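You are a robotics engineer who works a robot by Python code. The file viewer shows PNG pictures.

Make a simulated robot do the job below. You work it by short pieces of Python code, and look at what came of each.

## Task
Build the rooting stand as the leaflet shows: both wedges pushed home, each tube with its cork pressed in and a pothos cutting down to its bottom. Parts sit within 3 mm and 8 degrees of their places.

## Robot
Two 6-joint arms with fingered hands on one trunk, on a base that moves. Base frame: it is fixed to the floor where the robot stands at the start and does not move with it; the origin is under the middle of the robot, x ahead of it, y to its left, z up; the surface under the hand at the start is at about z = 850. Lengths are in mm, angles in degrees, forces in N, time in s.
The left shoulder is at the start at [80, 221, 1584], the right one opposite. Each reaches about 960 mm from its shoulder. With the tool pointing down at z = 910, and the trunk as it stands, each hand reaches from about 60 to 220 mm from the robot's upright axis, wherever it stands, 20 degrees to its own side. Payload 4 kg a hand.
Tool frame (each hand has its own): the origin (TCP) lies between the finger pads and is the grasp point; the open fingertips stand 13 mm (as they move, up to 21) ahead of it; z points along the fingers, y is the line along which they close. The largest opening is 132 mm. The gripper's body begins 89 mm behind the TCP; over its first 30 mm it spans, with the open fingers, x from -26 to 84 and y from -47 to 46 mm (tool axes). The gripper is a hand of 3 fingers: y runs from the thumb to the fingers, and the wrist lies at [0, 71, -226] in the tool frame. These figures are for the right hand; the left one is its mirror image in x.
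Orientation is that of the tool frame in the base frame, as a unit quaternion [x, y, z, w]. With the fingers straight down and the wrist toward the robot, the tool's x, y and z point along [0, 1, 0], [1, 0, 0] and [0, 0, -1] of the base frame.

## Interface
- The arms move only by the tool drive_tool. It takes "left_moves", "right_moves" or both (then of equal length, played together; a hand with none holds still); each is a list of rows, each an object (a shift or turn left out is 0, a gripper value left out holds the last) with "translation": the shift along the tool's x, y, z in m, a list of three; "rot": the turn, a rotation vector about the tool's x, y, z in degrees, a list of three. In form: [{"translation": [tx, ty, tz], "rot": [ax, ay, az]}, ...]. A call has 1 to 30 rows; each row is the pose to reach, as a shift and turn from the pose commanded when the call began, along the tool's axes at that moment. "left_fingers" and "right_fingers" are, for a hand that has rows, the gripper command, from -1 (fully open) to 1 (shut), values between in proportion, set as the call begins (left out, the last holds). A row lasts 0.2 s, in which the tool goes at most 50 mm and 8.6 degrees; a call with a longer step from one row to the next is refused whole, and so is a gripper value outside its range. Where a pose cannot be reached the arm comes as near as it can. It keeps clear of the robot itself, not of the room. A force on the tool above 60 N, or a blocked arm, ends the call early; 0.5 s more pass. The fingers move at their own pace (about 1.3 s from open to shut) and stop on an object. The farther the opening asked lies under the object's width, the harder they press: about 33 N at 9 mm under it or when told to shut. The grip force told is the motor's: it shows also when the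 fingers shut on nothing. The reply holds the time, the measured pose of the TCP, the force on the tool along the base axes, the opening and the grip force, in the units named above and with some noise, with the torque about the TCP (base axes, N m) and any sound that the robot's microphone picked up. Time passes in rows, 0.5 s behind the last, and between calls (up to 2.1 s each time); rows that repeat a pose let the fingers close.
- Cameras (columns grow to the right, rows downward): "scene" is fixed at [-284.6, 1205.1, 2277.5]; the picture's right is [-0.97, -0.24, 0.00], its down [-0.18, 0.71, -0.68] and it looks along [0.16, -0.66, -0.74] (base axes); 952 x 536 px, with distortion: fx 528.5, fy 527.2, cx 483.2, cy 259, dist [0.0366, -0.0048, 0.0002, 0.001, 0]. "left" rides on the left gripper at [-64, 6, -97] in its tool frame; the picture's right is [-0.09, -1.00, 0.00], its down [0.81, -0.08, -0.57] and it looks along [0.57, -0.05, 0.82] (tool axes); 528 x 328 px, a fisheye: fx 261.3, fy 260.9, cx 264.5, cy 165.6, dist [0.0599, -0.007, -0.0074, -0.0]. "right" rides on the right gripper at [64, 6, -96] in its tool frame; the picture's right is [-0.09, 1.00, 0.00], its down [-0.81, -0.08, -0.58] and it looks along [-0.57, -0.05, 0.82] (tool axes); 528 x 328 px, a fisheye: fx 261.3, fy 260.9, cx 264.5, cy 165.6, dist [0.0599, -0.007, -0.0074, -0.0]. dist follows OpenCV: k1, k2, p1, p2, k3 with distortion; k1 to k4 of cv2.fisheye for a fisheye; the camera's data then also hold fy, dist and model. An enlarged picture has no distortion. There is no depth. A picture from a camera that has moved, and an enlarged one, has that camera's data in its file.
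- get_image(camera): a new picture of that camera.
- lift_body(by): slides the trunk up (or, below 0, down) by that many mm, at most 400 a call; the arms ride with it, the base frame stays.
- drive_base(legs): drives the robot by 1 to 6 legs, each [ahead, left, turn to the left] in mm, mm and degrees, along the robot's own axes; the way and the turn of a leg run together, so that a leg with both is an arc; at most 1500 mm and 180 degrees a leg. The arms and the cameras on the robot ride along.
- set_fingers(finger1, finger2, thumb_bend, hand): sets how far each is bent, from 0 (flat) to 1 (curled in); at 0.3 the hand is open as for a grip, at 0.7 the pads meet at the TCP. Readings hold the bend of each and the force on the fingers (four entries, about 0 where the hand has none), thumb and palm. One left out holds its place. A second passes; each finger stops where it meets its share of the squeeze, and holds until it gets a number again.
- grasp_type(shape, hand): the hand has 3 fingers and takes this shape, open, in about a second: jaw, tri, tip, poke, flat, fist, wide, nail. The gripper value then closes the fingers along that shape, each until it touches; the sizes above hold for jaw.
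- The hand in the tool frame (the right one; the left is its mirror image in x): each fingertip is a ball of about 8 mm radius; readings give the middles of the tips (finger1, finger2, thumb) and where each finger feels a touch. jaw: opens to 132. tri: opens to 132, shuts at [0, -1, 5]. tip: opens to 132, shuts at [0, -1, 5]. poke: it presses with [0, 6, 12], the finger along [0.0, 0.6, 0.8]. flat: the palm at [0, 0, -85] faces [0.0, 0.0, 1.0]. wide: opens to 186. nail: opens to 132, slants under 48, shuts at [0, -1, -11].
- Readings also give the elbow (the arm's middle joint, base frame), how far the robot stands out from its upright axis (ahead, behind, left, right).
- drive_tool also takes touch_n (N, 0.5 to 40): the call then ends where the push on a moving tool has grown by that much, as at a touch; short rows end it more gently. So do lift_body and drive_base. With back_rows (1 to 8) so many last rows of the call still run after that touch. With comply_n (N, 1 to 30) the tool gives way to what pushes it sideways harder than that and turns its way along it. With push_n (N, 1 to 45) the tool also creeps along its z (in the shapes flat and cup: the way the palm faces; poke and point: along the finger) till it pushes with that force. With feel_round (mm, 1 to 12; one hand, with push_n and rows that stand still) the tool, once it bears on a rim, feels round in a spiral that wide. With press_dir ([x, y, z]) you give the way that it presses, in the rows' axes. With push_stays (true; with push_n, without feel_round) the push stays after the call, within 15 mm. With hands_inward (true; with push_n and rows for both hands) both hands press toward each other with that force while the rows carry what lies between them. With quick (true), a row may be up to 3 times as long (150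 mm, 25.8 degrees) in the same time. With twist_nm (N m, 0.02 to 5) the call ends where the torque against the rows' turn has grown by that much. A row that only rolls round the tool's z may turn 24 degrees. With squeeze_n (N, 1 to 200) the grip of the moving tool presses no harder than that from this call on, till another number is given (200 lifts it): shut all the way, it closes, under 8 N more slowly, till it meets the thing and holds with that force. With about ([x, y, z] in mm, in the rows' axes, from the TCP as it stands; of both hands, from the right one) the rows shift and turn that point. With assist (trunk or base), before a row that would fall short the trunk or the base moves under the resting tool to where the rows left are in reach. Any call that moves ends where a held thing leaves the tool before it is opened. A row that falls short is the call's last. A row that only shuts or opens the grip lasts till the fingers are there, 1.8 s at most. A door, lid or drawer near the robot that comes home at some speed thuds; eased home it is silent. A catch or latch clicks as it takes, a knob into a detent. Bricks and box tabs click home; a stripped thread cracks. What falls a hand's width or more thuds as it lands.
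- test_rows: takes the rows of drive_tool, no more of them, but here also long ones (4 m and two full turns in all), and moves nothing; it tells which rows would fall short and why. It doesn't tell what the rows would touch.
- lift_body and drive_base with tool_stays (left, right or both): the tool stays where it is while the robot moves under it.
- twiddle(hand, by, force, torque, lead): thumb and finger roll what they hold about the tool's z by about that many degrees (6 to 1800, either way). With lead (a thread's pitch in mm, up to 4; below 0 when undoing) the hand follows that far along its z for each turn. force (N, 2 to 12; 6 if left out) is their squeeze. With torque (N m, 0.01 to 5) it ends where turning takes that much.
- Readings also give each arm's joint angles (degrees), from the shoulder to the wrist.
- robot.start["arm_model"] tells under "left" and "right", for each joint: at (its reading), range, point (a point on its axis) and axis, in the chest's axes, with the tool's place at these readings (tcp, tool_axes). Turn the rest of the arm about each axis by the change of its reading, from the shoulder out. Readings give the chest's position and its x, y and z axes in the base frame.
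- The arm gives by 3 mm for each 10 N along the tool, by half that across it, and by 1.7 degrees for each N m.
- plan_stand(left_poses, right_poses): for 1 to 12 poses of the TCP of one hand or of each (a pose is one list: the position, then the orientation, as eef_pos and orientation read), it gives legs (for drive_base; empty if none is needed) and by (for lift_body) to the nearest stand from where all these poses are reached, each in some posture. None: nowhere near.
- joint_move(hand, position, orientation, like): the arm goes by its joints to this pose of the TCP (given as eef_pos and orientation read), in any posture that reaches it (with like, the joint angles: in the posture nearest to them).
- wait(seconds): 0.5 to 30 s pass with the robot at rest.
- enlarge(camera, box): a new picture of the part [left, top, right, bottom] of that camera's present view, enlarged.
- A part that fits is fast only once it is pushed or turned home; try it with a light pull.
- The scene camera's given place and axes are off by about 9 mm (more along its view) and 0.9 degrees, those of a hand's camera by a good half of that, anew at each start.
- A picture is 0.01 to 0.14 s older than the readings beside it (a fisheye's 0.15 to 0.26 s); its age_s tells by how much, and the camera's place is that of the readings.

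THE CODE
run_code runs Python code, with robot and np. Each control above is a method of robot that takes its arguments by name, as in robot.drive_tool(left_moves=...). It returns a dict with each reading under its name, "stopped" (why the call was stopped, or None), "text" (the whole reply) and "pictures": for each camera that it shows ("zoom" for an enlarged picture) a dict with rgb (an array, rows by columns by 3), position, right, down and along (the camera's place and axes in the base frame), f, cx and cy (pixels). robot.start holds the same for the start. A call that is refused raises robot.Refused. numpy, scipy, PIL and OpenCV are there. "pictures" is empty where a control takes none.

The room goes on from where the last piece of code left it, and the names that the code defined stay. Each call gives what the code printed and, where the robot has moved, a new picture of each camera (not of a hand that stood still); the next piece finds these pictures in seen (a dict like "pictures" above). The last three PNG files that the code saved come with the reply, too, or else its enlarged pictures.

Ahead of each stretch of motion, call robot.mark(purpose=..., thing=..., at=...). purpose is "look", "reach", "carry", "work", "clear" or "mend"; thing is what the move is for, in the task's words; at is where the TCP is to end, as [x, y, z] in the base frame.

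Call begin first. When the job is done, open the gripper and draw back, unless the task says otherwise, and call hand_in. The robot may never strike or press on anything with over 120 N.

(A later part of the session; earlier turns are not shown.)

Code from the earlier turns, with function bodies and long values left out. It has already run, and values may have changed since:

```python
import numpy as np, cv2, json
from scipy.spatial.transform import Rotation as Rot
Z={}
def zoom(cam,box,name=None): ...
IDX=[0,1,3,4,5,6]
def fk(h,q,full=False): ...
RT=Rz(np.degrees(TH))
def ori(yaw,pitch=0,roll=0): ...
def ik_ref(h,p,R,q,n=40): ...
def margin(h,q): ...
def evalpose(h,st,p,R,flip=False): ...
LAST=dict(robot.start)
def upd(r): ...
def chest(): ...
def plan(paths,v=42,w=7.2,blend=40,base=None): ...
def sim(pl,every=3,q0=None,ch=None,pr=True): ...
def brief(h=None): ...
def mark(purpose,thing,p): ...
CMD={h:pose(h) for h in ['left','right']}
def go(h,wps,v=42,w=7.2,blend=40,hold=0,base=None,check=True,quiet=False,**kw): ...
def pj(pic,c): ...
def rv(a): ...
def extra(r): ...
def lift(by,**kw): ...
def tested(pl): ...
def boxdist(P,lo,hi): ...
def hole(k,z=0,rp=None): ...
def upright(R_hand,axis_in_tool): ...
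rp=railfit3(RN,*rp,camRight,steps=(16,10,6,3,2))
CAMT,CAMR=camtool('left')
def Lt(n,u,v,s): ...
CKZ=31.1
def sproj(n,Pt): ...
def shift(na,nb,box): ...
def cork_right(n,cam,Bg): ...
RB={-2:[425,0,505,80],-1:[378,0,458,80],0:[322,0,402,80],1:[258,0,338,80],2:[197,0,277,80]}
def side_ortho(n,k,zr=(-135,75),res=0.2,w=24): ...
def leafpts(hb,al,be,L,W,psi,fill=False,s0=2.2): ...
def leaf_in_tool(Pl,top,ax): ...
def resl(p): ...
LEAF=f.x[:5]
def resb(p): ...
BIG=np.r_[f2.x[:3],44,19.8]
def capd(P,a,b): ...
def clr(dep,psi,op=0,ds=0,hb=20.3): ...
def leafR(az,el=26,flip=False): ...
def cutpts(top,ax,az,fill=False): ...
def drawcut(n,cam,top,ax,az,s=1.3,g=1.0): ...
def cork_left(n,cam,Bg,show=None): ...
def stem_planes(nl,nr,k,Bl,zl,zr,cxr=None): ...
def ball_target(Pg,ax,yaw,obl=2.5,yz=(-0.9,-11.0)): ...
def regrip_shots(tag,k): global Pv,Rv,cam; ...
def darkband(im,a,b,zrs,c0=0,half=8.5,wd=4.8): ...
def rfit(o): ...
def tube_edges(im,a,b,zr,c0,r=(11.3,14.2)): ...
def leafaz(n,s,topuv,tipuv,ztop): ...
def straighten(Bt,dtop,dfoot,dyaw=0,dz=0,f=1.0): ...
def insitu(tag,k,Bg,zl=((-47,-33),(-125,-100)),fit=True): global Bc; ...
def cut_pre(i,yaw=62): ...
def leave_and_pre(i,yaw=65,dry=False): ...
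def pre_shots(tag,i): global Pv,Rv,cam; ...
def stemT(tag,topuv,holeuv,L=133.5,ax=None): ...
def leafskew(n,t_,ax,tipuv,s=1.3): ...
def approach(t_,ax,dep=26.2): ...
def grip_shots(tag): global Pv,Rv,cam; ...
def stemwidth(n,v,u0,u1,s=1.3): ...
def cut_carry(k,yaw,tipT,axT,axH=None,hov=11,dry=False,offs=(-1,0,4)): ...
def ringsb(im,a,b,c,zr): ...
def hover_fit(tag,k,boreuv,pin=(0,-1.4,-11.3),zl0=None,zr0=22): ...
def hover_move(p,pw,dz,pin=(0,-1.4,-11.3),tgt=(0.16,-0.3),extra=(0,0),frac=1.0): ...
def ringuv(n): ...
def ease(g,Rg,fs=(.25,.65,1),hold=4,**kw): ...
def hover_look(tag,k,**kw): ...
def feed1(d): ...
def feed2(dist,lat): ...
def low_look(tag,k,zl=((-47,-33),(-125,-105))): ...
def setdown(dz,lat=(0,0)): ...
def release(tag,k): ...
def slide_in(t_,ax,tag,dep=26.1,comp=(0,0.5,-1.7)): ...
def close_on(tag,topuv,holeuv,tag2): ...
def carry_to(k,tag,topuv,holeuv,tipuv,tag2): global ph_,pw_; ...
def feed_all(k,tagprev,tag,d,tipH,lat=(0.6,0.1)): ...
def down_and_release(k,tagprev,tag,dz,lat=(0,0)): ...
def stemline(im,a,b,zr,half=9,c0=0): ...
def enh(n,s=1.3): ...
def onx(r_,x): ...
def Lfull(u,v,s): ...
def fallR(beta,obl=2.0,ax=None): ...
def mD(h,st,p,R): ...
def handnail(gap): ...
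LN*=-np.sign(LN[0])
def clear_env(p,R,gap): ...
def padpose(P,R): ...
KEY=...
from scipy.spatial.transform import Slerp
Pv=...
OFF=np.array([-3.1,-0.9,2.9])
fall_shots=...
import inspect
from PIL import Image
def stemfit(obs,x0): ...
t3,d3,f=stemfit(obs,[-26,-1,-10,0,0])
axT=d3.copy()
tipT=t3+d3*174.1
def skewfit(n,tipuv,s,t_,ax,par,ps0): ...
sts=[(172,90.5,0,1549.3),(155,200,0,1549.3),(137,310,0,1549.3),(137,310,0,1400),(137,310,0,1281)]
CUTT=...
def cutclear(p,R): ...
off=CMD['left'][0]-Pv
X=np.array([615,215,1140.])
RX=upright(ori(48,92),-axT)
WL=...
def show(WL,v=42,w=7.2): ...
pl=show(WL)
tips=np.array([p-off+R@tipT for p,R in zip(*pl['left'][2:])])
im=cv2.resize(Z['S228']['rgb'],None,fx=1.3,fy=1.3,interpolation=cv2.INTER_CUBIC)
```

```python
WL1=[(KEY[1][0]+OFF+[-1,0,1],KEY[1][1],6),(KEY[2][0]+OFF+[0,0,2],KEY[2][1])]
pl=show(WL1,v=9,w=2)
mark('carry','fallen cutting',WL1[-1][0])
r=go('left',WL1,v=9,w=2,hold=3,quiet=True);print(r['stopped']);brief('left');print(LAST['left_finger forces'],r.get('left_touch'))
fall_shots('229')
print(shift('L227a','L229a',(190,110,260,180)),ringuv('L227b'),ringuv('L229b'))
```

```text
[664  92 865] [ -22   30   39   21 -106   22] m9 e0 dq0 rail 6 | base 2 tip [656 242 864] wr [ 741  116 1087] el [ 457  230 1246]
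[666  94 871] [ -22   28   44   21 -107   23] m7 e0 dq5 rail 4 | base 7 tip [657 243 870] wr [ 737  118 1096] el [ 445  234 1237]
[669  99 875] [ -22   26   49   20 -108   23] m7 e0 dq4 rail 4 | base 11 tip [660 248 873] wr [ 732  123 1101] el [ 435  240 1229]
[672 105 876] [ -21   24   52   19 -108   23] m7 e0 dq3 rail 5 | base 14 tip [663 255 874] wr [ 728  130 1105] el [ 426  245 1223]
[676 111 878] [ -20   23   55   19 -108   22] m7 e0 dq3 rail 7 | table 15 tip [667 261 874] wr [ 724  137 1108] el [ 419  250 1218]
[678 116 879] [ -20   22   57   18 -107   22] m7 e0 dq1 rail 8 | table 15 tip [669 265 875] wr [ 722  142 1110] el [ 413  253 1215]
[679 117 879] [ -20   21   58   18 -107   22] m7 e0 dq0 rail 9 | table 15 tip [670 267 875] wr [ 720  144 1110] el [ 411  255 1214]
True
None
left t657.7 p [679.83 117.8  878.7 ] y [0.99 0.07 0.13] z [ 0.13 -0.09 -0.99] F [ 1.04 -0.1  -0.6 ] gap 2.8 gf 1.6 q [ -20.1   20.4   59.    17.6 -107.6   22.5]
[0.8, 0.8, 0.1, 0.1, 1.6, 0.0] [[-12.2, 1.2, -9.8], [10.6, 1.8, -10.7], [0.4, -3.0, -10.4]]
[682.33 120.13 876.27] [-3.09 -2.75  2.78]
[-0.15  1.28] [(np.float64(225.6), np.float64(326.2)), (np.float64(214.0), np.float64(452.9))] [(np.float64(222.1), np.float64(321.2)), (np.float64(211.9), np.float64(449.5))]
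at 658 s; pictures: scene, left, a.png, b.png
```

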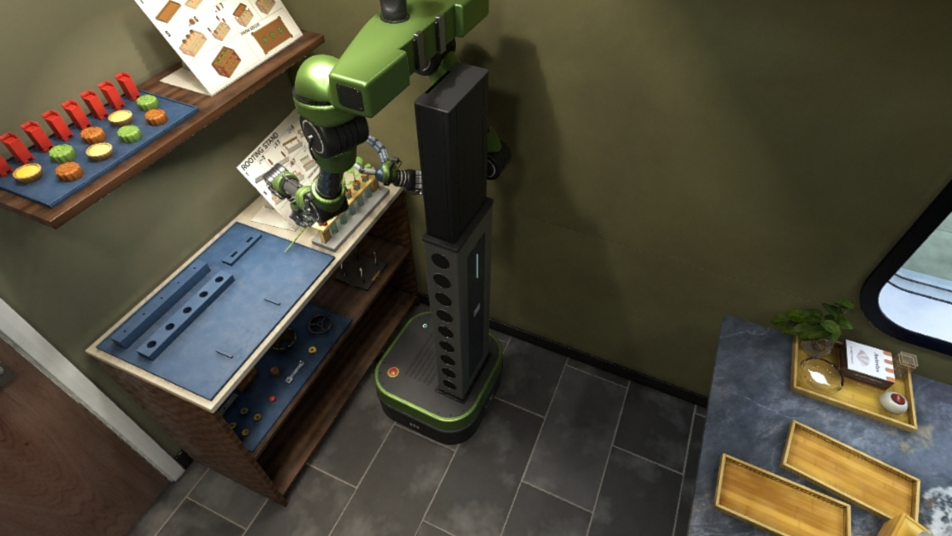

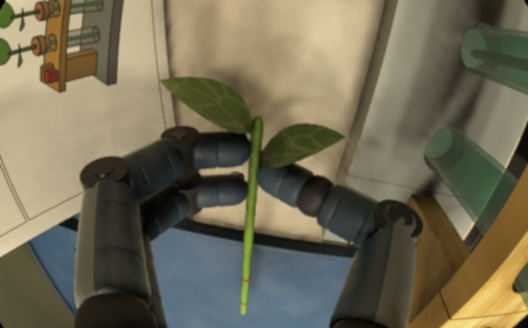

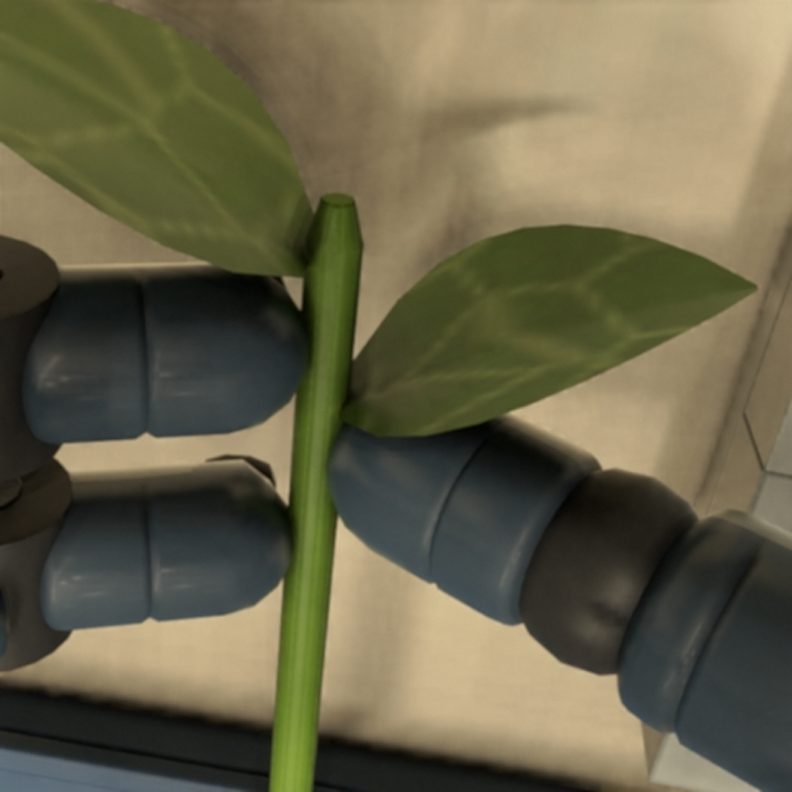

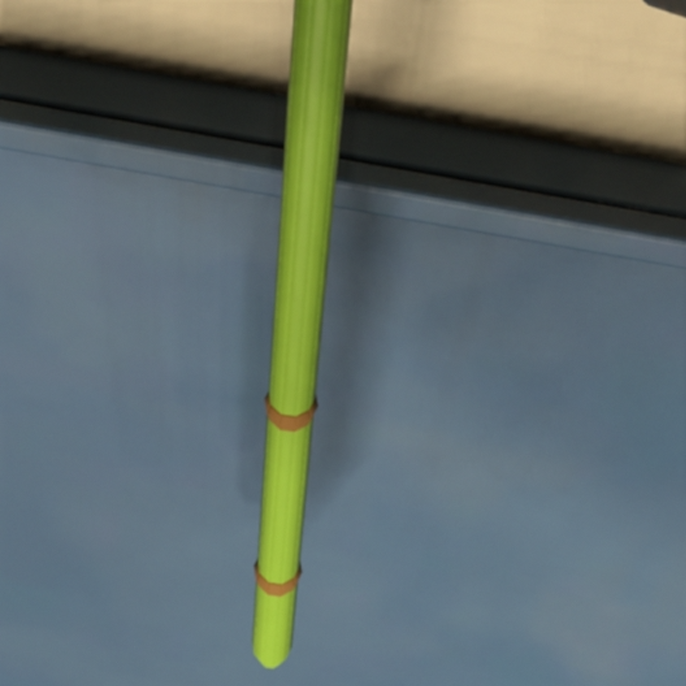

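```python
off=CMD['left'][0]-Pv
Rm=Slerp([0,1],Rot.from_matrix([KEY[6][1],RX]))(0.4).as_matrix()
WL=[(KEY[i][0]+OFF+[0,0,3],KEY[i][1],25) for i in (3,4,5)]+[(KEY[6][0]+OFF+[-3,-6,0],rv([0,0,2])@KEY[6][1],50),(np.array([632,235,1040.]),rv([0,0,5])@Rm,80),(X,RX)]
pl=show(WL,v=32,w=6.5)
```

```text
[680 129 879] [ -19   20   60   17 -108   21] m7 e0 dq1 rail 9 | table 15 tip [671 280 875] wr [ 718  157 1111] el [ 406  261 1210]
[680 155 880] [ -16   17   64   16 -109   18] m6 e0 dq4 rail 8 | table 15 tip [671 305 874] wr [ 712  184 1113] el [ 392  273 1203]
[678 185 884] [ -12   13   70   14 -109   15] m6 e0 dq6 rail 12 | table 17 tip [669 336 877] wr [ 698  215 1117] el [ 370  286 1193]
[674 214 894] [  -9    8   79   12 -109   11] m6 e0 dq8 table 32 | table 24 tip [665 364 884] wr [ 676  247 1129] el [ 340  298 1184]
[667 236 914] [  -5    3   88   12 -108    6] m6 e0 dq9 wedge 43 | table 37 tip [661 386 897] wr [ 650  279 1146] el [ 308  307 1177]
[660 249 939] [  -1   -1   96   15 -109    0] m6 e0 dq7 wedge 67 | table 52 tip [658 397 911] wr [ 625  309 1165] el [ 281  312 1174]
[653 255 964] [   3   -4  102   19 -109   -4] m5 e0 dq5 rail 83 | table 64 tip [655 401 924] wr [ 604  334 1182] el [ 261  313 1173]
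[647 254 984] [   7   -6  105   24 -110   -6] m5 e0 dq5 rail 86 | rail 69 tip [649 396 929] wr [ 589  354 1190] el [ 248  312 1173]
[643 250 998] [   9   -8  107   30 -110   -5] m5 e0 dq6 rail 86 | table 70 tip [641 385 930] wr [ 577  367 1193] el [ 239  310 1173]
[ 640  245 1012] [  12   -9  108   36 -109   -5] m5 e0 dq6 rail 88 | table 71 tip [634 373 930] wr [ 566  379 1193] el [ 230  308 1173]
[ 636  240 1026] [  14  -10  109   43 -109   -4] m6 e0 dq6 wedge 91 | table 72 tip [627 359 932] wr [ 555  389 1191] el [ 222  305 1174]
[ 633  236 1040] [  16  -11  110   49 -109   -4] m6 e0 dq6 wedge 95 | table 75 tip [622 345 934] wr [ 545  399 1187] el [ 215  302 1175]
[ 630  233 1054] [  18  -12  110   55 -108   -4] m6 e0 dq6 wedge 101 | table 78 tip [618 329 938] wr [ 536  407 1183] el [ 209  298 1175]
[ 627  229 1068] [  20  -13  110   61 -108   -3] m6 e0 dq6 wedge 108 | table 83 tip [615 313 942] wr [ 527  414 1176] el [ 205  295 1176]
[ 625  226 1083] [  22  -14  109   67 -108   -3] m6 e0 dq6 wedge 116 | table 89 tip [614 296 949] wr [ 520  420 1169] el [ 201  292 1177]
[ 622  224 1097] [  23  -15  108   73 -108   -3] m6 e0 dq6 wedge 126 | table 97 tip [612 279 957] wr [ 513  423 1161] el [ 197  289 1177]
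[ 620  221 1112] [  24  -16  107   79 -108   -3] m7 e0 dq5 wedge 136 | rail 92 tip [611 261 966] wr [ 507  424 1152] el [ 192  287 1178]
[ 617  218 1126] [  24  -16  107   85 -107   -3] m8 e0 dq5 wedge 147 | rail 77 tip [610 242 977] wr [ 500  423 1143] el [ 187  284 1179]
[ 616  216 1136] [  24  -17  106   89 -106   -3] m9 e0 dq4 wedge 156 | rail 69 tip [610 230 986] wr [ 496  420 1137] el [ 184  283 1180]
[ 615  215 1140] [  23  -17  106   90 -106   -3] m9 e0 dq1 wedge 159 | rail 67 tip [610 225 989] wr [ 495  419 1135] el [ 182  282 1180]
True
at 658 s; pictures: scene
```

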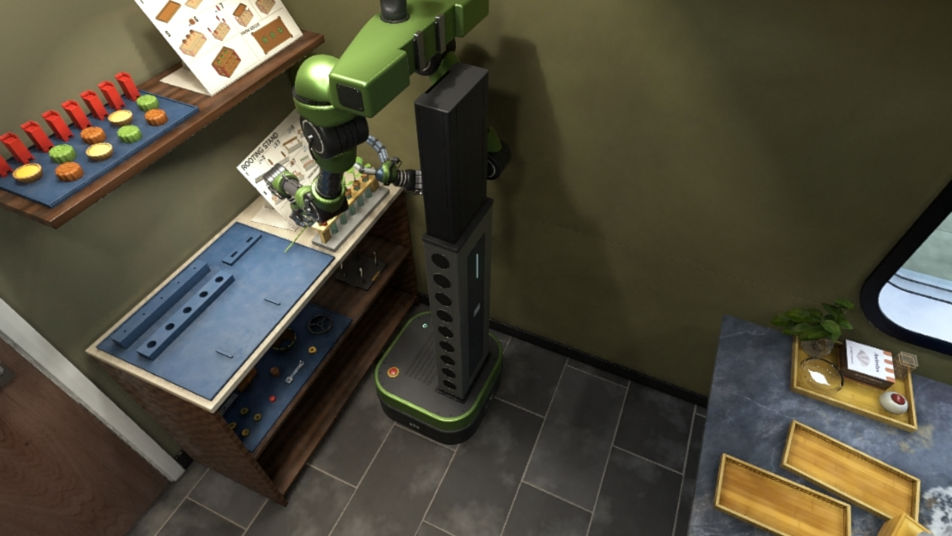

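```python
mark('carry','fallen cutting',X)
r=go('left',WL,v=32,w=6.5,hold=2,quiet=True);print(r['stopped']);brief();print(LAST['left_finger forces'],r.get('left_touch'))
fall_shots('230')
print(shift('L229a','L230a',(190,110,260,180)),ringuv('L229b'),ringuv('L230b'))
print(LAST['robot x, y, heading'],chest()[0],CMD['right'][0])
```

```text
None
left t662.3 p [ 614.37  216.81 1140.2 ] y [0.67 0.74 0.02] z [ 0.74 -0.67  0.03] F [-0.12 -0.43 -0.6 ] gap 2.8 gf 2.1 q [  23.9  -17.8  106.5   90.1 -106.    -3.3]
right t662.3 p [ 518.27  -59.43 1159.1 ] y [ 0. -1. -0.] z [0.84 0.   0.54] F [-0.06  0.29  0.4 ] gap 110.4 gf 0.0 q [  2.  -39.5 100.6 134.9 -69.7 -69.3]
[0.7, 0.7, 0.0, 0.0, 1.3, 0.0] [[-12.1, 1.2, -8.6], [11.3, 1.8, -10.0], [0.0, -3.5, -9.9]]
[ 617.32  217.22 1138.79] [-2.32 -2.22  1.21]
[ 1.3  10.81] [(np.float64(222.1), np.float64(321.2)), (np.float64(211.9), np.float64(449.5))] [(np.float64(219.8), np.float64(328.0))]
[186.7, 54.7, -11.2] [ 174.71   91.74 1551.1 ] [ 514.47  -60.35 1158.5 ]
at 662 s; pictures: scene, left, a.png, b.png
```

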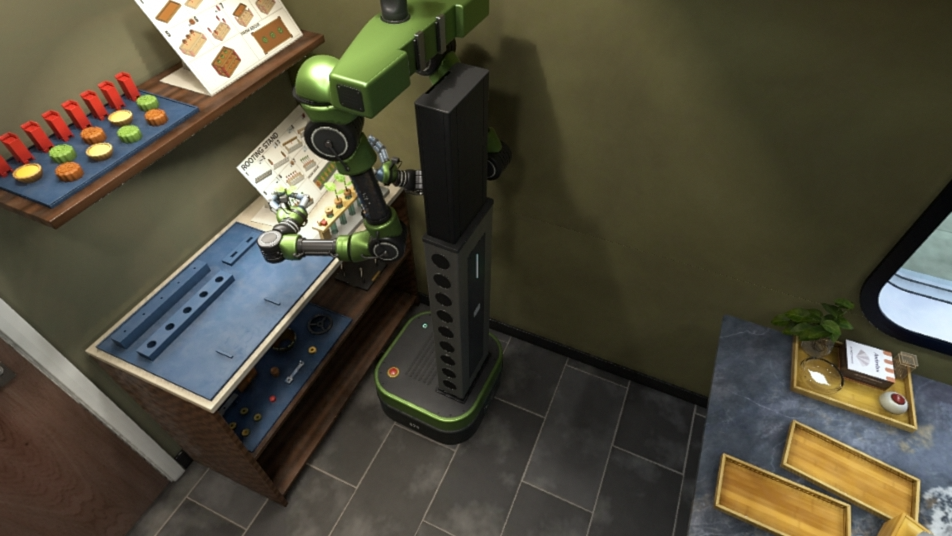

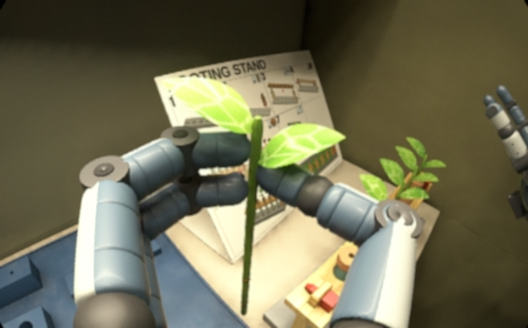

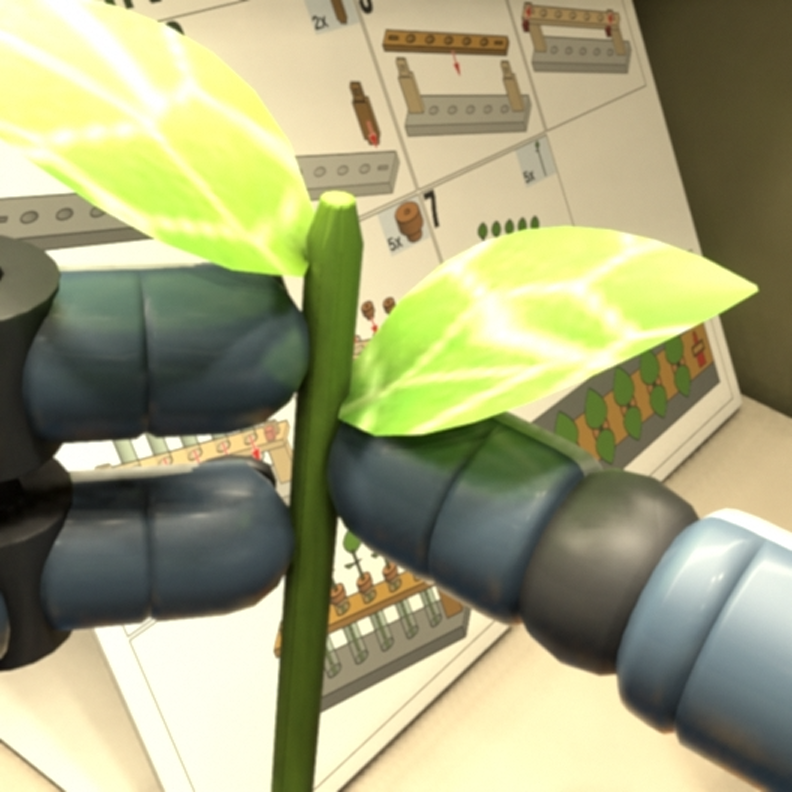

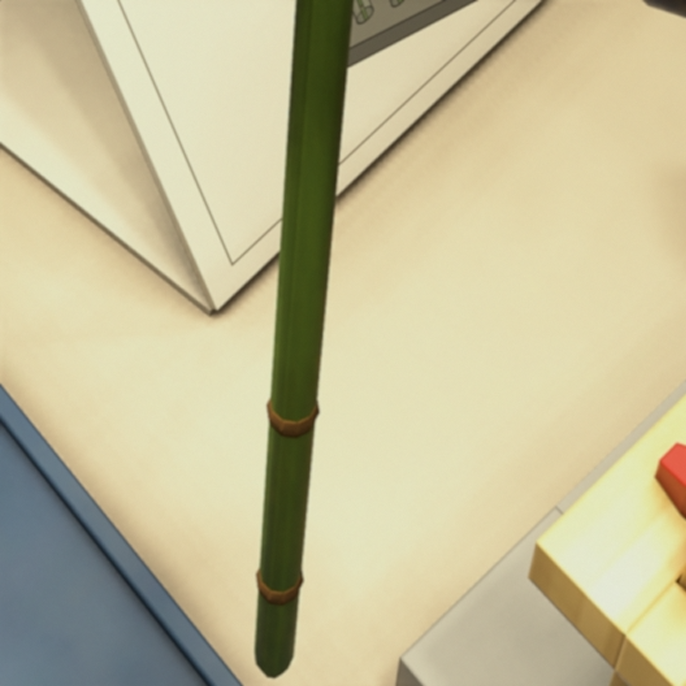

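```python
mark('carry','pothos cutting',X)
a=LAST['robot x, y, heading']
r=upd(robot.drive_base(legs=[[-35,215,0]],tool_stays='left'));extra(r);print(r['stopped']);b=LAST['robot x, y, heading']
A=RT.T@np.array([a[0],a[1],0]);Bb=RT.T@np.array([b[0],b[1],0]);dR=rv([0,0,b[2]-a[2]])
CMD['right']=(Bb+dR@(CMD['right'][0]-A),dR@CMD['right'][1]);print(A,Bb,b[2]);brief();print(CMD['left'][0],LAST['left_finger forces'],r.get('left_touch'))
fall_shots('231');print(r['text'][:600])
```

```text
None
[172.2   90.52   0.  ] [140.6  308.48   0.  ] -11.1
left t667.1 p [ 614.32  218.54 1140.1 ] y [0.67 0.75 0.02] z [ 0.74 -0.67  0.03] F [-0.04  0.2   1.1 ] gap 2.8 gf 1.8 q [-21.6 -12.9 102.5  90.8 -60.5  -2.8]
right t667.1 p [ 482.42  155.83 1159.2 ] y [ 0. -1. -0.] z [0.84 0.   0.54] F [ 0.9  -0.43  0.6 ] gap 110.4 gf 0.0 q [  2.  -39.5 100.6 134.9 -69.6 -69.3]
[ 615.  215. 1140.] [0.7, 0.7, 0.0, 0.0, 1.4, 0.1] [[-12.1, 1.6, -9.2], [11.0, 2.2, -10.2], [-0.3, -2.9, -10.0]]
[ 616.24  217.45 1138.65] [-1.24 -2.45  1.35]
time: 667.1
left_eef_pos: [645.4, 92.8, 1140.1]
left_orientation: [0.318, 0.62, -0.315, 0.645]
left_wrist_force: [0.0, 0.2, 1.1]
left_moment: [-0.02, 0.0, 0.0]
left_finger_gap: 2.8
left_gripper_force: 1.8
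left_shape: nail
left_bend: [0.74, 0.74, 0.57]
left_finger forces: [0.7, 0.7, 0.0, 0.0, 1.4, 0.1]
left_fingertips: [[-12.1, 9.1, -10.9], [12.2, 9.3, -11.3], [-0.3, -9.7, -12.3]]
left_touch: [[-12.1, 1.6, -9.2], [11.0, 2.2, -10.2], [-0.3, -2.9, -10.0]]
left_joint angles: [-21.6, -12.9, 0.0, 102.5, 90.8, -60.5, -2.8]
left_elbow: [278.2, 499.5, 1175.7]
right_eef_pos: [503.7, 57.4, 1159.2]
right_
at 667 s; pictures: scene, right, a.png, b.png
```

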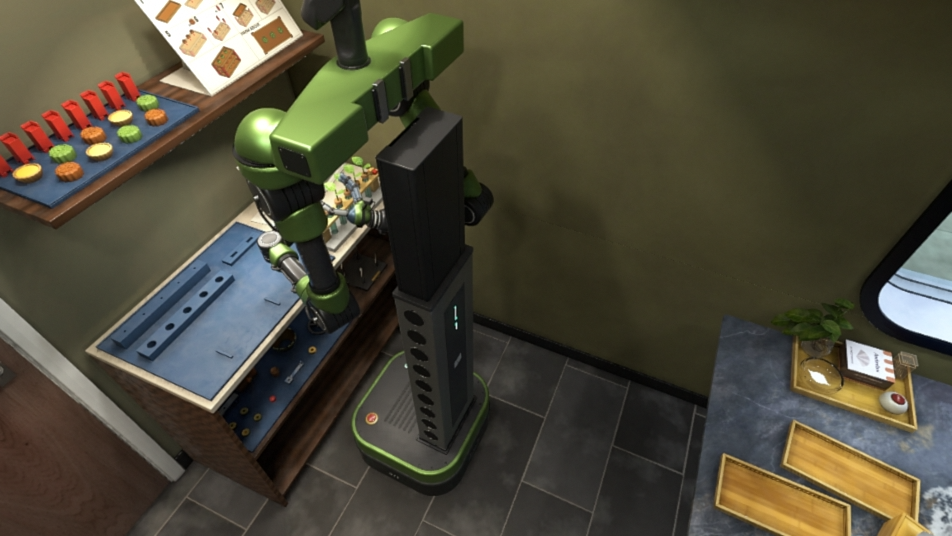

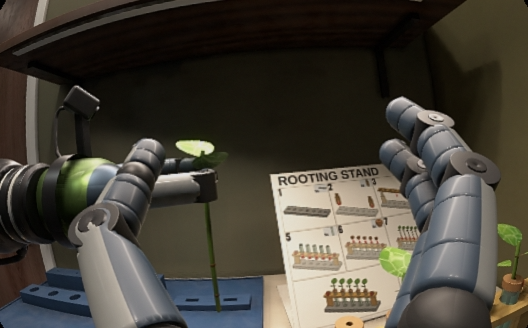

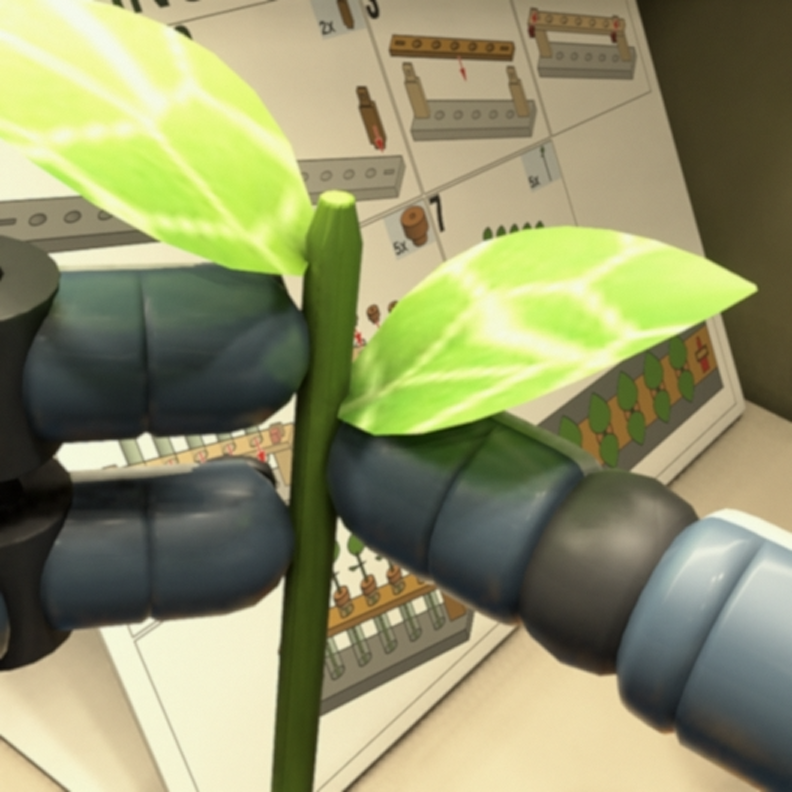

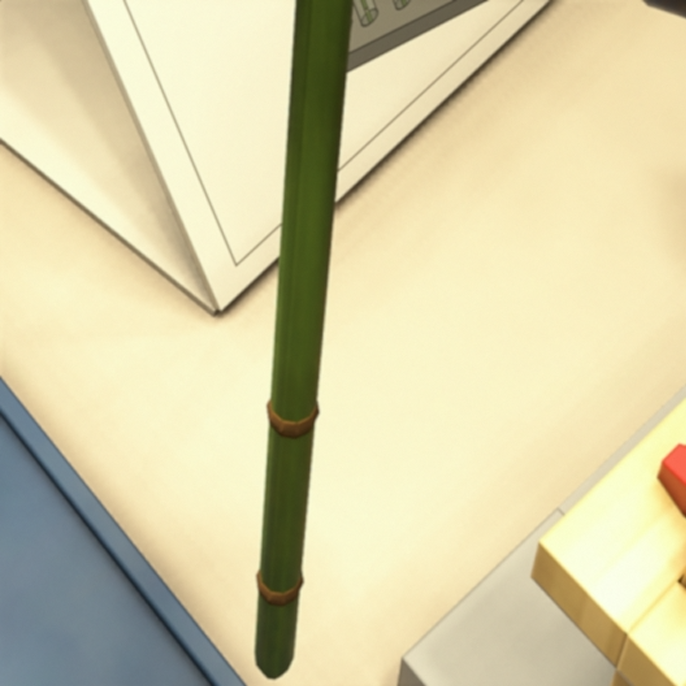

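```python
for zc in (1550,1400,1281): print(evalpose('left',(140.6,308.5,0,zc),X,RX))
print(chest()[0])
mark('carry','pothos cutting',X)
lift(round(1281-chest()[0][2]),tool_stays='left');print(LAST['stopped'] if 'stopped' in LAST else '',LAST['left_finger forces'])
fall_shots('232')
```

```text
m  44 D 509 q[-22 -13 102  91 -60  -3] el[ 170  547 1177] wr[ 487  419 1135]
m  21 D 396 q[-22 -11 126  77 -63  26] el[ 185  542 1025] wr[ 487  419 1135]
m   8 D 328 q[-22   0 138  67 -70  50] el[248 516 906] wr[ 487  419 1135]
[ 138.74  308.1  1549.  ]
left t671.6 p [ 613.23  217.4  1141.  ] y [0.67 0.74 0.02] z [ 0.74 -0.67  0.03] F [0.04 0.31 0.3 ] gap 2.8 gf 2.3 q [-21.6  -0.2 138.   67.6 -70.3  49.5]
right t671.6 p [482.49 156.46 893.1 ] y [ 0. -1. -0.] z [0.84 0.   0.54] F [ 1.04  0.41 -0.2 ] gap 110.4 gf 0.2 q [  2.2 -39.5 100.5 134.7 -69.9 -69.2]
[ 139.31  305.77 1284.6 ] [-535.0, 305.0]
None [0.6, 0.7, 0.0, 0.0, 1.4, 0.0]
[ 615.74  216.87 1139.82] [-0.74 -1.87  0.18]
at 672 s; pictures: scene, right, a.png, b.png
```

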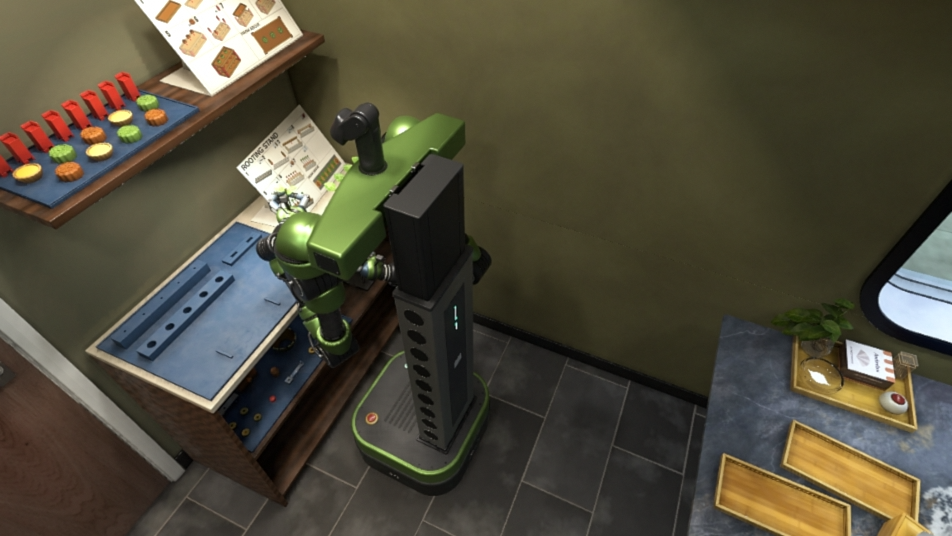

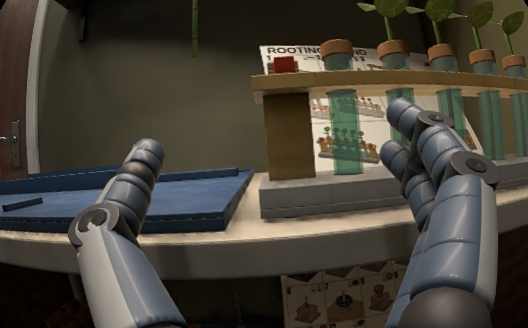

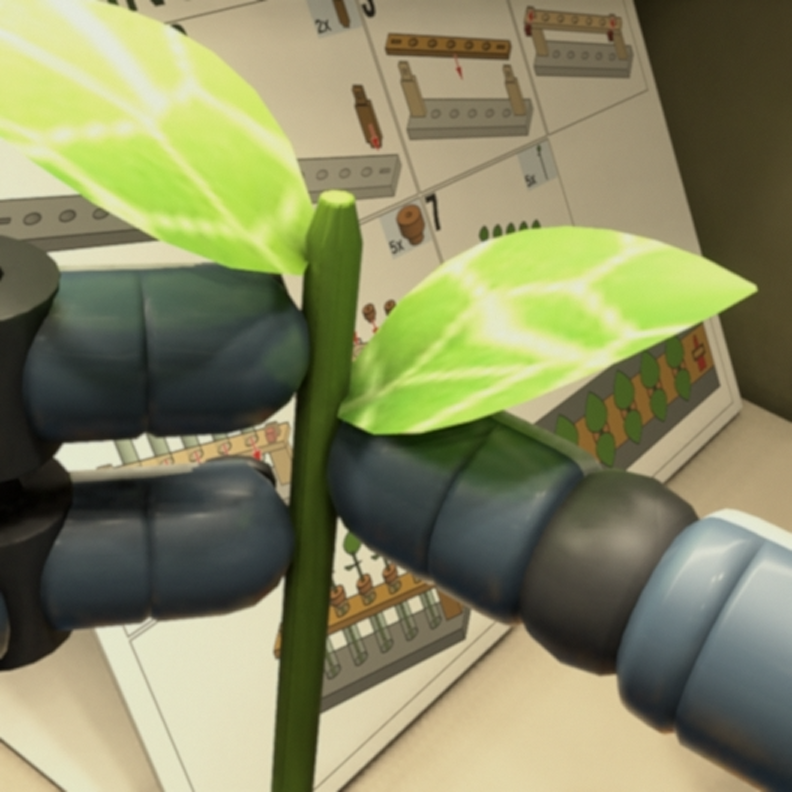

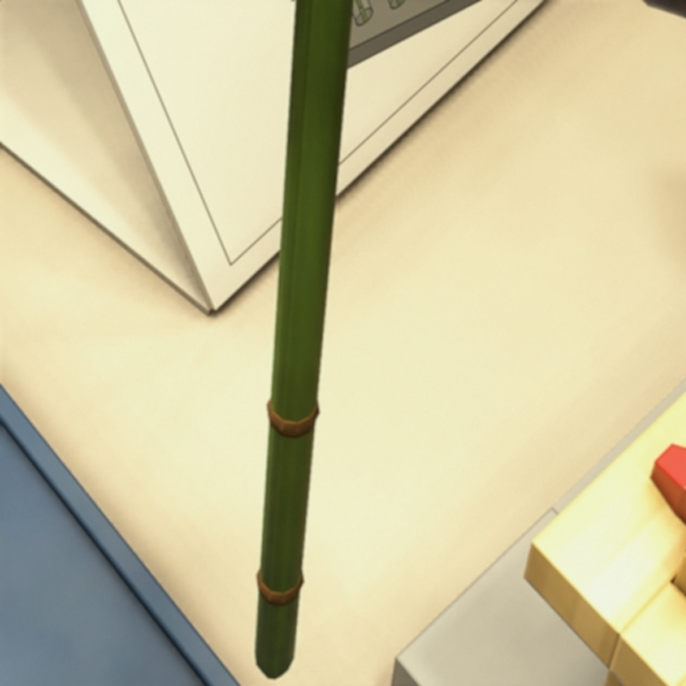

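```python
Z['L232e']=zoom('left',[150,50,370,200])
obs=[(Lt('L232a',338,199,1.5),0),(Lt('L232b',293,414,1.3),174.1-57.6),(Lt('L232b',280,581,1.3),174.1-22),(Lt('L232b',274,661,1.3),174.1-1.5)]
t4,d4,f=stemfit(obs,[-26,-1,-10,0,0]);print(t4,d4*100,f, 'at x=0',t4+d4*(-t4[0]/d4[0]))
s=2.0
im=cv2.resize(Z['L232e']['rgb'],None,fx=s,fy=s,interpolation=cv2.INTER_CUBIC)
for ps,c in ((-87,(255,0,0)),(-93,(0,0,255))):
    for par,o in ((LEAF,0),(BIG,180)):
        P=leaf_in_tool(leafpts(*par,ps+o),t4,d4)
        for u,v in (pj(Z['L232e'],(P-CAMT)@CAMR)+.5)*s-.5: cv2.circle(im,(int(round(u)),int(round(v))),1,c,-1)
Image.fromarray(im).save('a.png')
print(skewfit('L232a',(757,288),1.5,t4,d4,LEAF,-90.))
```

```text
[-26.89  -0.33 -10.31] [99.95 -1.3  -2.98] [-0.  -0.   0.   0.   0.1 -0.   0.  -0.2 -0.  -0.   0.2  0.1] at x=0 [  0.    -0.68 -11.11]
(np.float64(-85.8), array([-2. ,  0.9]))
at 672 s; pictures: a.png
```

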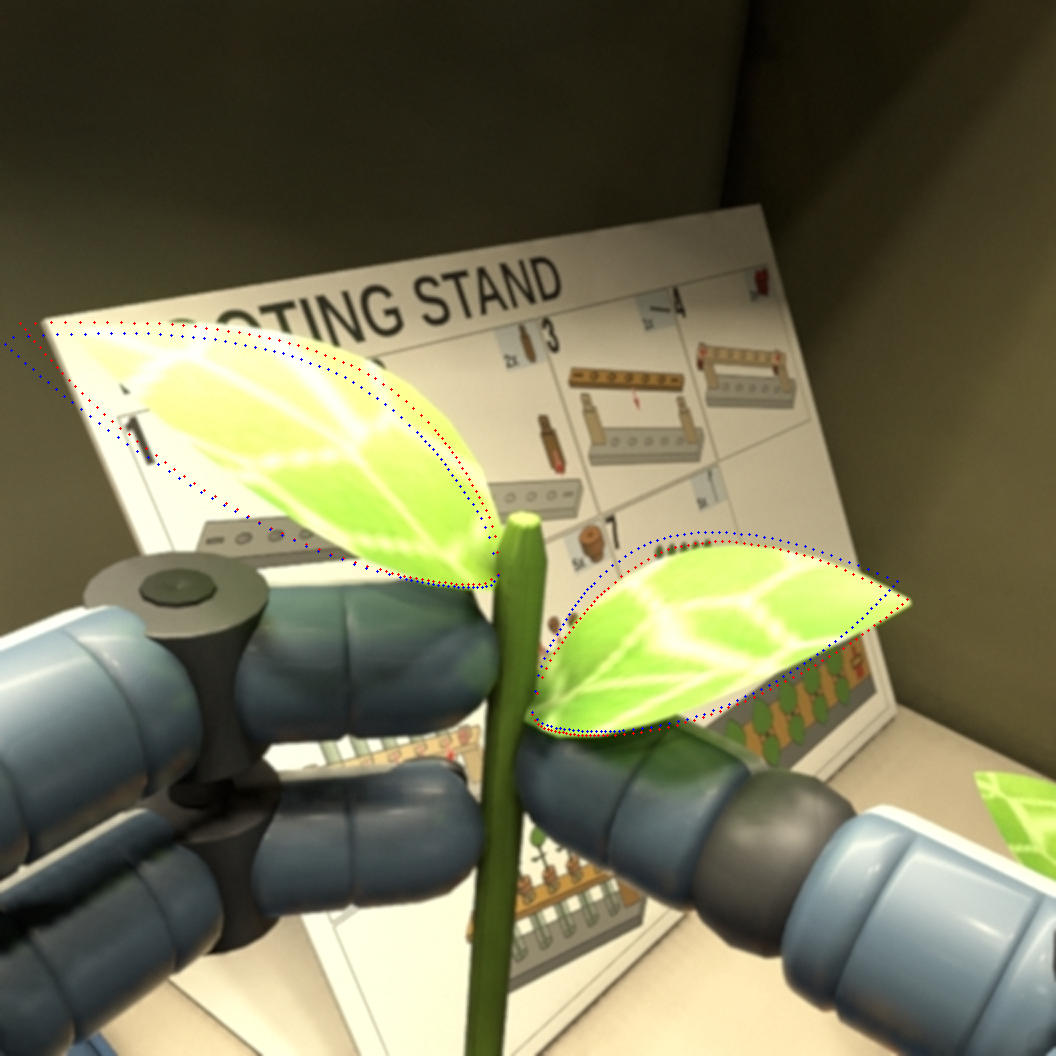

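```python
axT=d4.copy();tipT=t4+d4*174.1
Rh=upright(ori(4,92),-axT);ph=hole(2,CKZ+11,rp)-Rh@tipT+np.array([1.0,-1.8,0.5])
RB[2]=[297,0,377,80]
WL=[(np.array([600,160,1152.]),upright(ori(24,92),-axT),50),(ph+[2,22,6],Rh,18),(ph,Rh)]
pl=plan({'left':WL},v=30,w=6,base=CMD);sim(pl,1);print(np.round([p+R@tipT for p,R in zip(*pl['left'][2:])]).astype(int).tolist())
assert tested(pl)
mark('carry','pothos cutting',ph)
r=go('left',WL,v=30,w=6,hold=6,quiet=True);print(r['stopped']);brief('left');print(LAST['left_finger forces'])
p,pw=hover_look('233',2,pin=(0,-0.7,-11.1))
```

```text
l 0 [ 614  210 1141] q [-21   1 136  71 -72  48] m11 e0.0 dq3 el [257 510 911] wr [ 501  418 1136]
l 1 [ 611  199 1144] q [-20   4 133  75 -75  47] m13 e0.0 dq4 el [272 505 913] wr [ 517  416 1138]
l 2 [ 607  185 1147] q [-20   7 130  80 -79  46] m16 e0.0 dq4 el [289 499 917] wr [ 535  411 1141]
l 3 [ 603  172 1149] q [-20  10 127  84 -83  45] m20 e0.0 dq4 el [307 493 922] wr [ 555  403 1143]
l 4 [ 599  157 1150] q [-21  13 123  88 -87  44] m24 e0.0 dq3 el [325 485 928] wr [ 575  392 1144]
l 5 [ 596  142 1150] q [-21  16 118  92 -90  42] m24 e0.0 dq4 el [341 477 934] wr [ 595  378 1144]
l 6 [ 592  126 1149] q [-23  19 113  95 -94  41] m21 e0.0 dq4 el [357 467 942] wr [ 616  361 1143]
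l 7 [ 588  109 1148] q [-24  22 108  97 -97  39] m17 e0.0 dq5 el [373 456 951] wr [ 635  340 1142]
l 8 [ 585   90 1143] q [-26  23 105  97 -97  37] m17 e0.0 dq2 el [377 447 956] wr [ 640  320 1138]
l 9 [ 585   82 1141] q [-27  23 104  97 -97  37] m18 e0.0 dq0 el [377 444 956] wr [ 640  312 1135]
left rows 10 min margin 11.5 max step 5.4
[[605, 217, 994], [603, 207, 996], [600, 194, 999], [597, 181, 1001], [594, 167, 1003], [592, 152, 1003], [589, 136, 1002], [586, 120, 1000], [584, 101, 996], [583, 93, 994]]
None
left t675.3 p [ 584.63   84.01 1141.2 ] y [1.   0.07 0.01] z [ 0.07 -1.    0.02] F [-0.06 -0.73  0.1 ] gap 2.8 gf 2.4 q [-27.   22.8 106.   96.  -96.8  37.7]
[0.6, 0.7, 0.0, 0.1, 1.3, 0.1]
rings in the picture [(294.2, 213.0), (280.8, 361.8)]
cork fit dz -2.0 res 0.28 bore-model [ 0.4 -4.   0.6] rings L [16.2 56.3] R [33.1] z0 1.5 res [-0.4  2.1  0.3 -2.3 -0.4 -0.5  0.6 -0.  -3.6]
stem-bore at cork top [1.26 4.83] lean deg [ 0.12 -1.62] tip height 8.3 pinch over cork 155.9
at 675 s; pictures: scene, left, a.png, o.png
```

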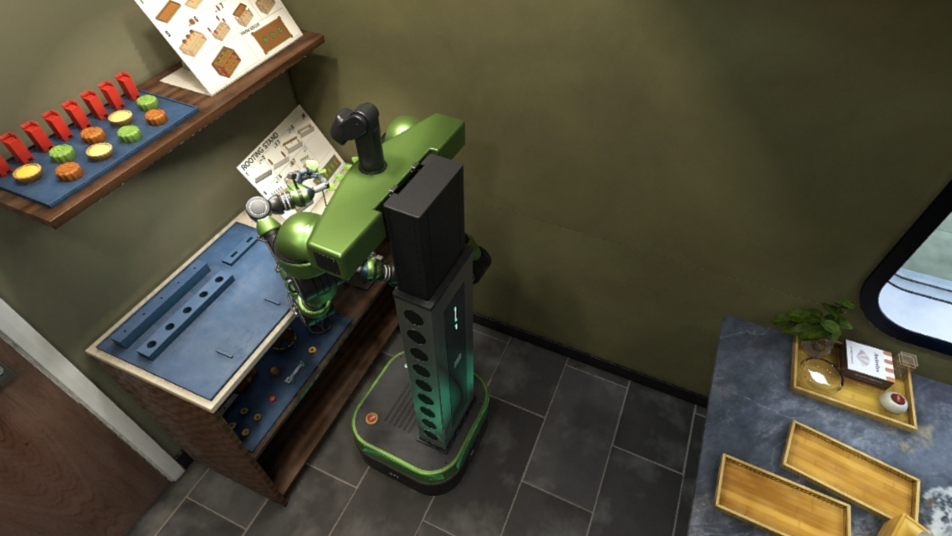

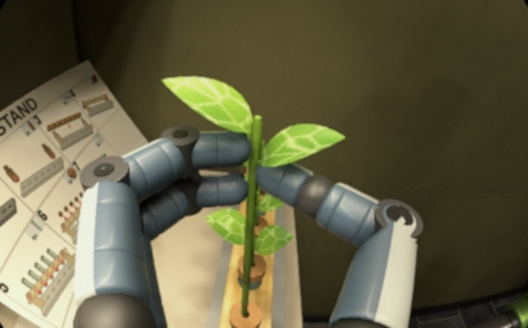

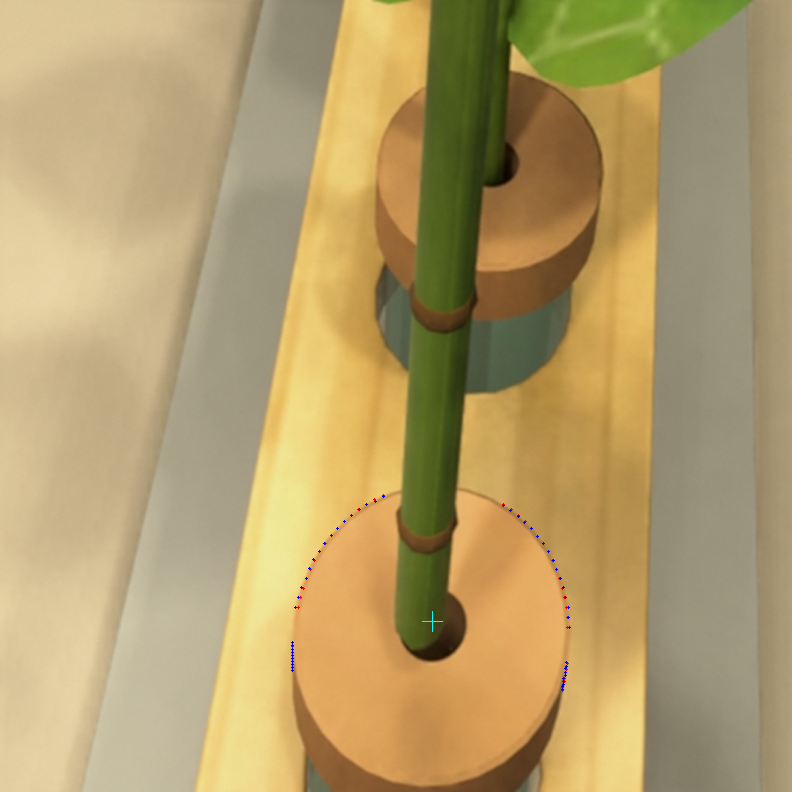

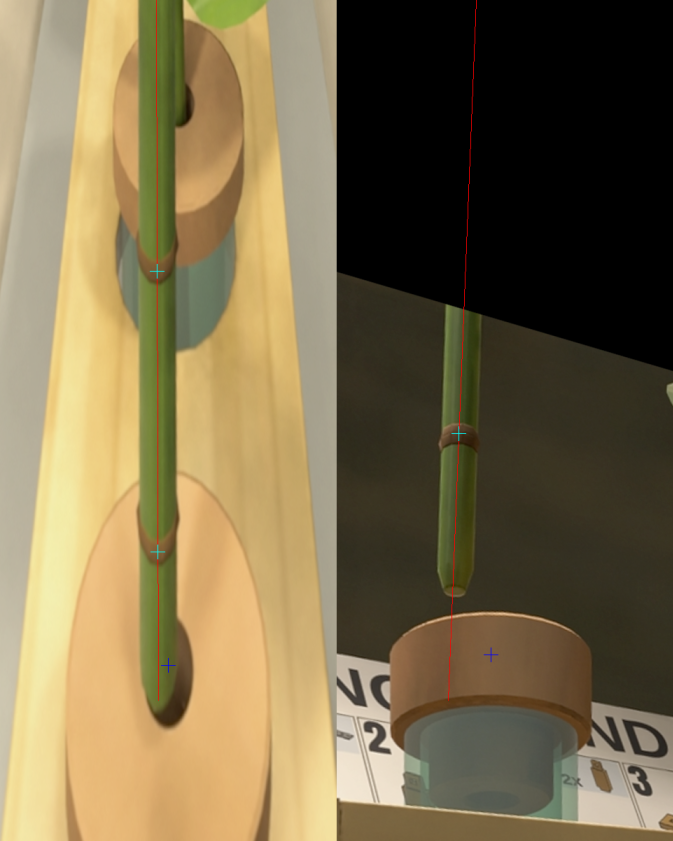

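```python
src=inspect.getsource(hover_fit).replace('zl0=None,zr0=22)','zl0=None,zr0=15,zr1=47)').replace('(zr0,85),14,cx)','(zr0,zr1),14,cx)').replace('for z in(30,70):','for z in(20,50):')
exec(src)
p,pw=hover_look('234',2,pin=(0,-0.7,-11.1));print(pw)
```

```text
rings in the picture [(293.7, 212.8), (281.3, 361.8)]
cork fit dz -1.8 res 0.29 bore-model [ 0.4 -4.   0.6] rings L [16.3 56.3] R [33.1] z0 1.5 res [-0.4  2.2  0.1 -1.4 -0.8 -1.1  1.3 -0.1 -2.6]
stem-bore at cork top [1.25 4.86] lean deg [ 0.12 -1.4 ] tip height 8.4 pinch over cork 155.9
[  1.62   2.91 155.94]
at 675 s; pictures: a.png, o.png
```

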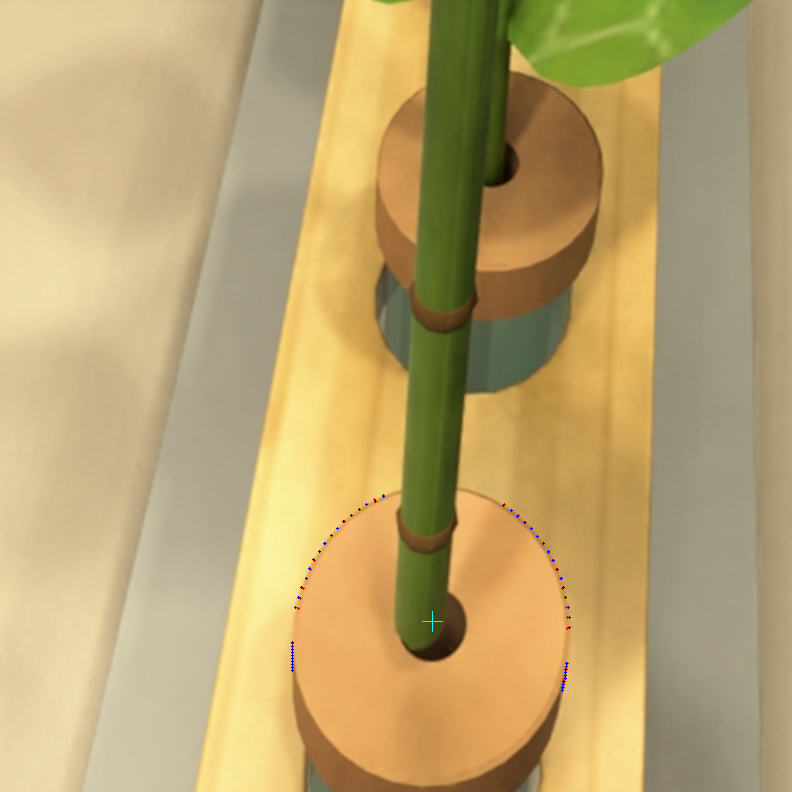

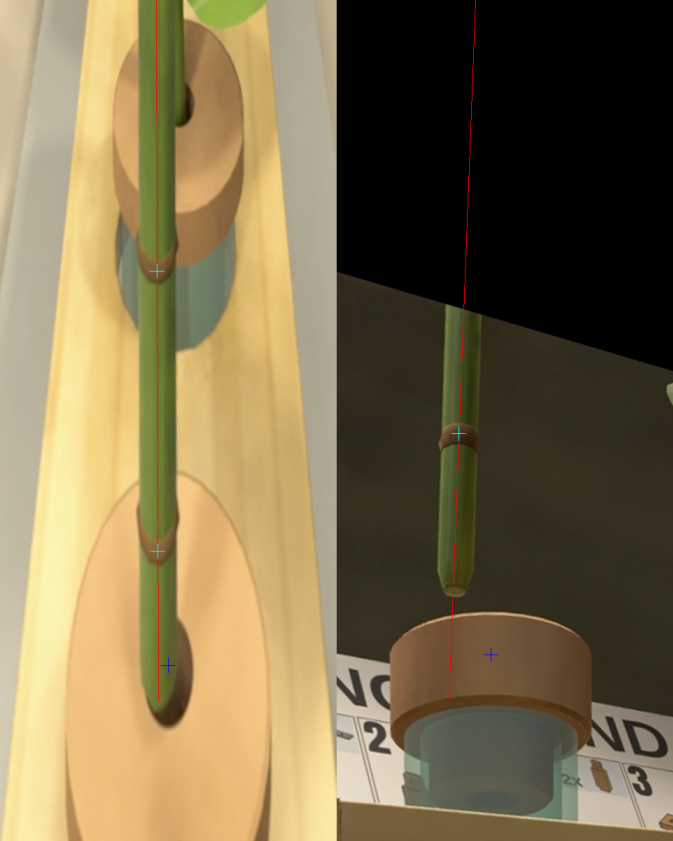

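```python
pp=p.copy();pp[1]=4.9;pp[3]=np.radians(-1.2)
g,Rg=hover_move(pp,pw,-3.2,pin=(0,-0.7,-11.1));print(g-CMD['left'][0])
mark('carry','pothos cutting over the cork',g)
r=ease(g,Rg,hold=4);print(r['stopped']);brief('left')
p,pw=hover_look('235',2,pin=(0,-0.7,-11.1),zr0=11);print(pw)
```

```text
[-1.13 -2.44 -3.  ]
None
left t676.8 p [ 583.98   82.15 1137.5 ] y [1.   0.07 0.02] z [ 0.07 -1.    0.04] F [-0.39  0.43 -0.5 ] gap 2.8 gf 2.1 q [-27.4  22.4 105.5  96.1 -96.3  36.1]
rings in the picture [(293.8, 213.2), (279.4, 361.9)]
cork fit dz -2.7 res 0.32 bore-model [ 0.1 -2.8  0.6] rings L [24.1 61. ] R [30.] z0 1.5 res [-0.3  1.8 -0.  -1.3 -0.7 -0.8  0.9 -0.3 -2.1]
stem-bore at cork top [ 0.77 -0.57] lean deg [-0.26 -0.5 ] tip height 5.7 pinch over cork 152.4
[  0.26  -0.46 152.39]
at 677 s; pictures: scene, a.png, o.png
```

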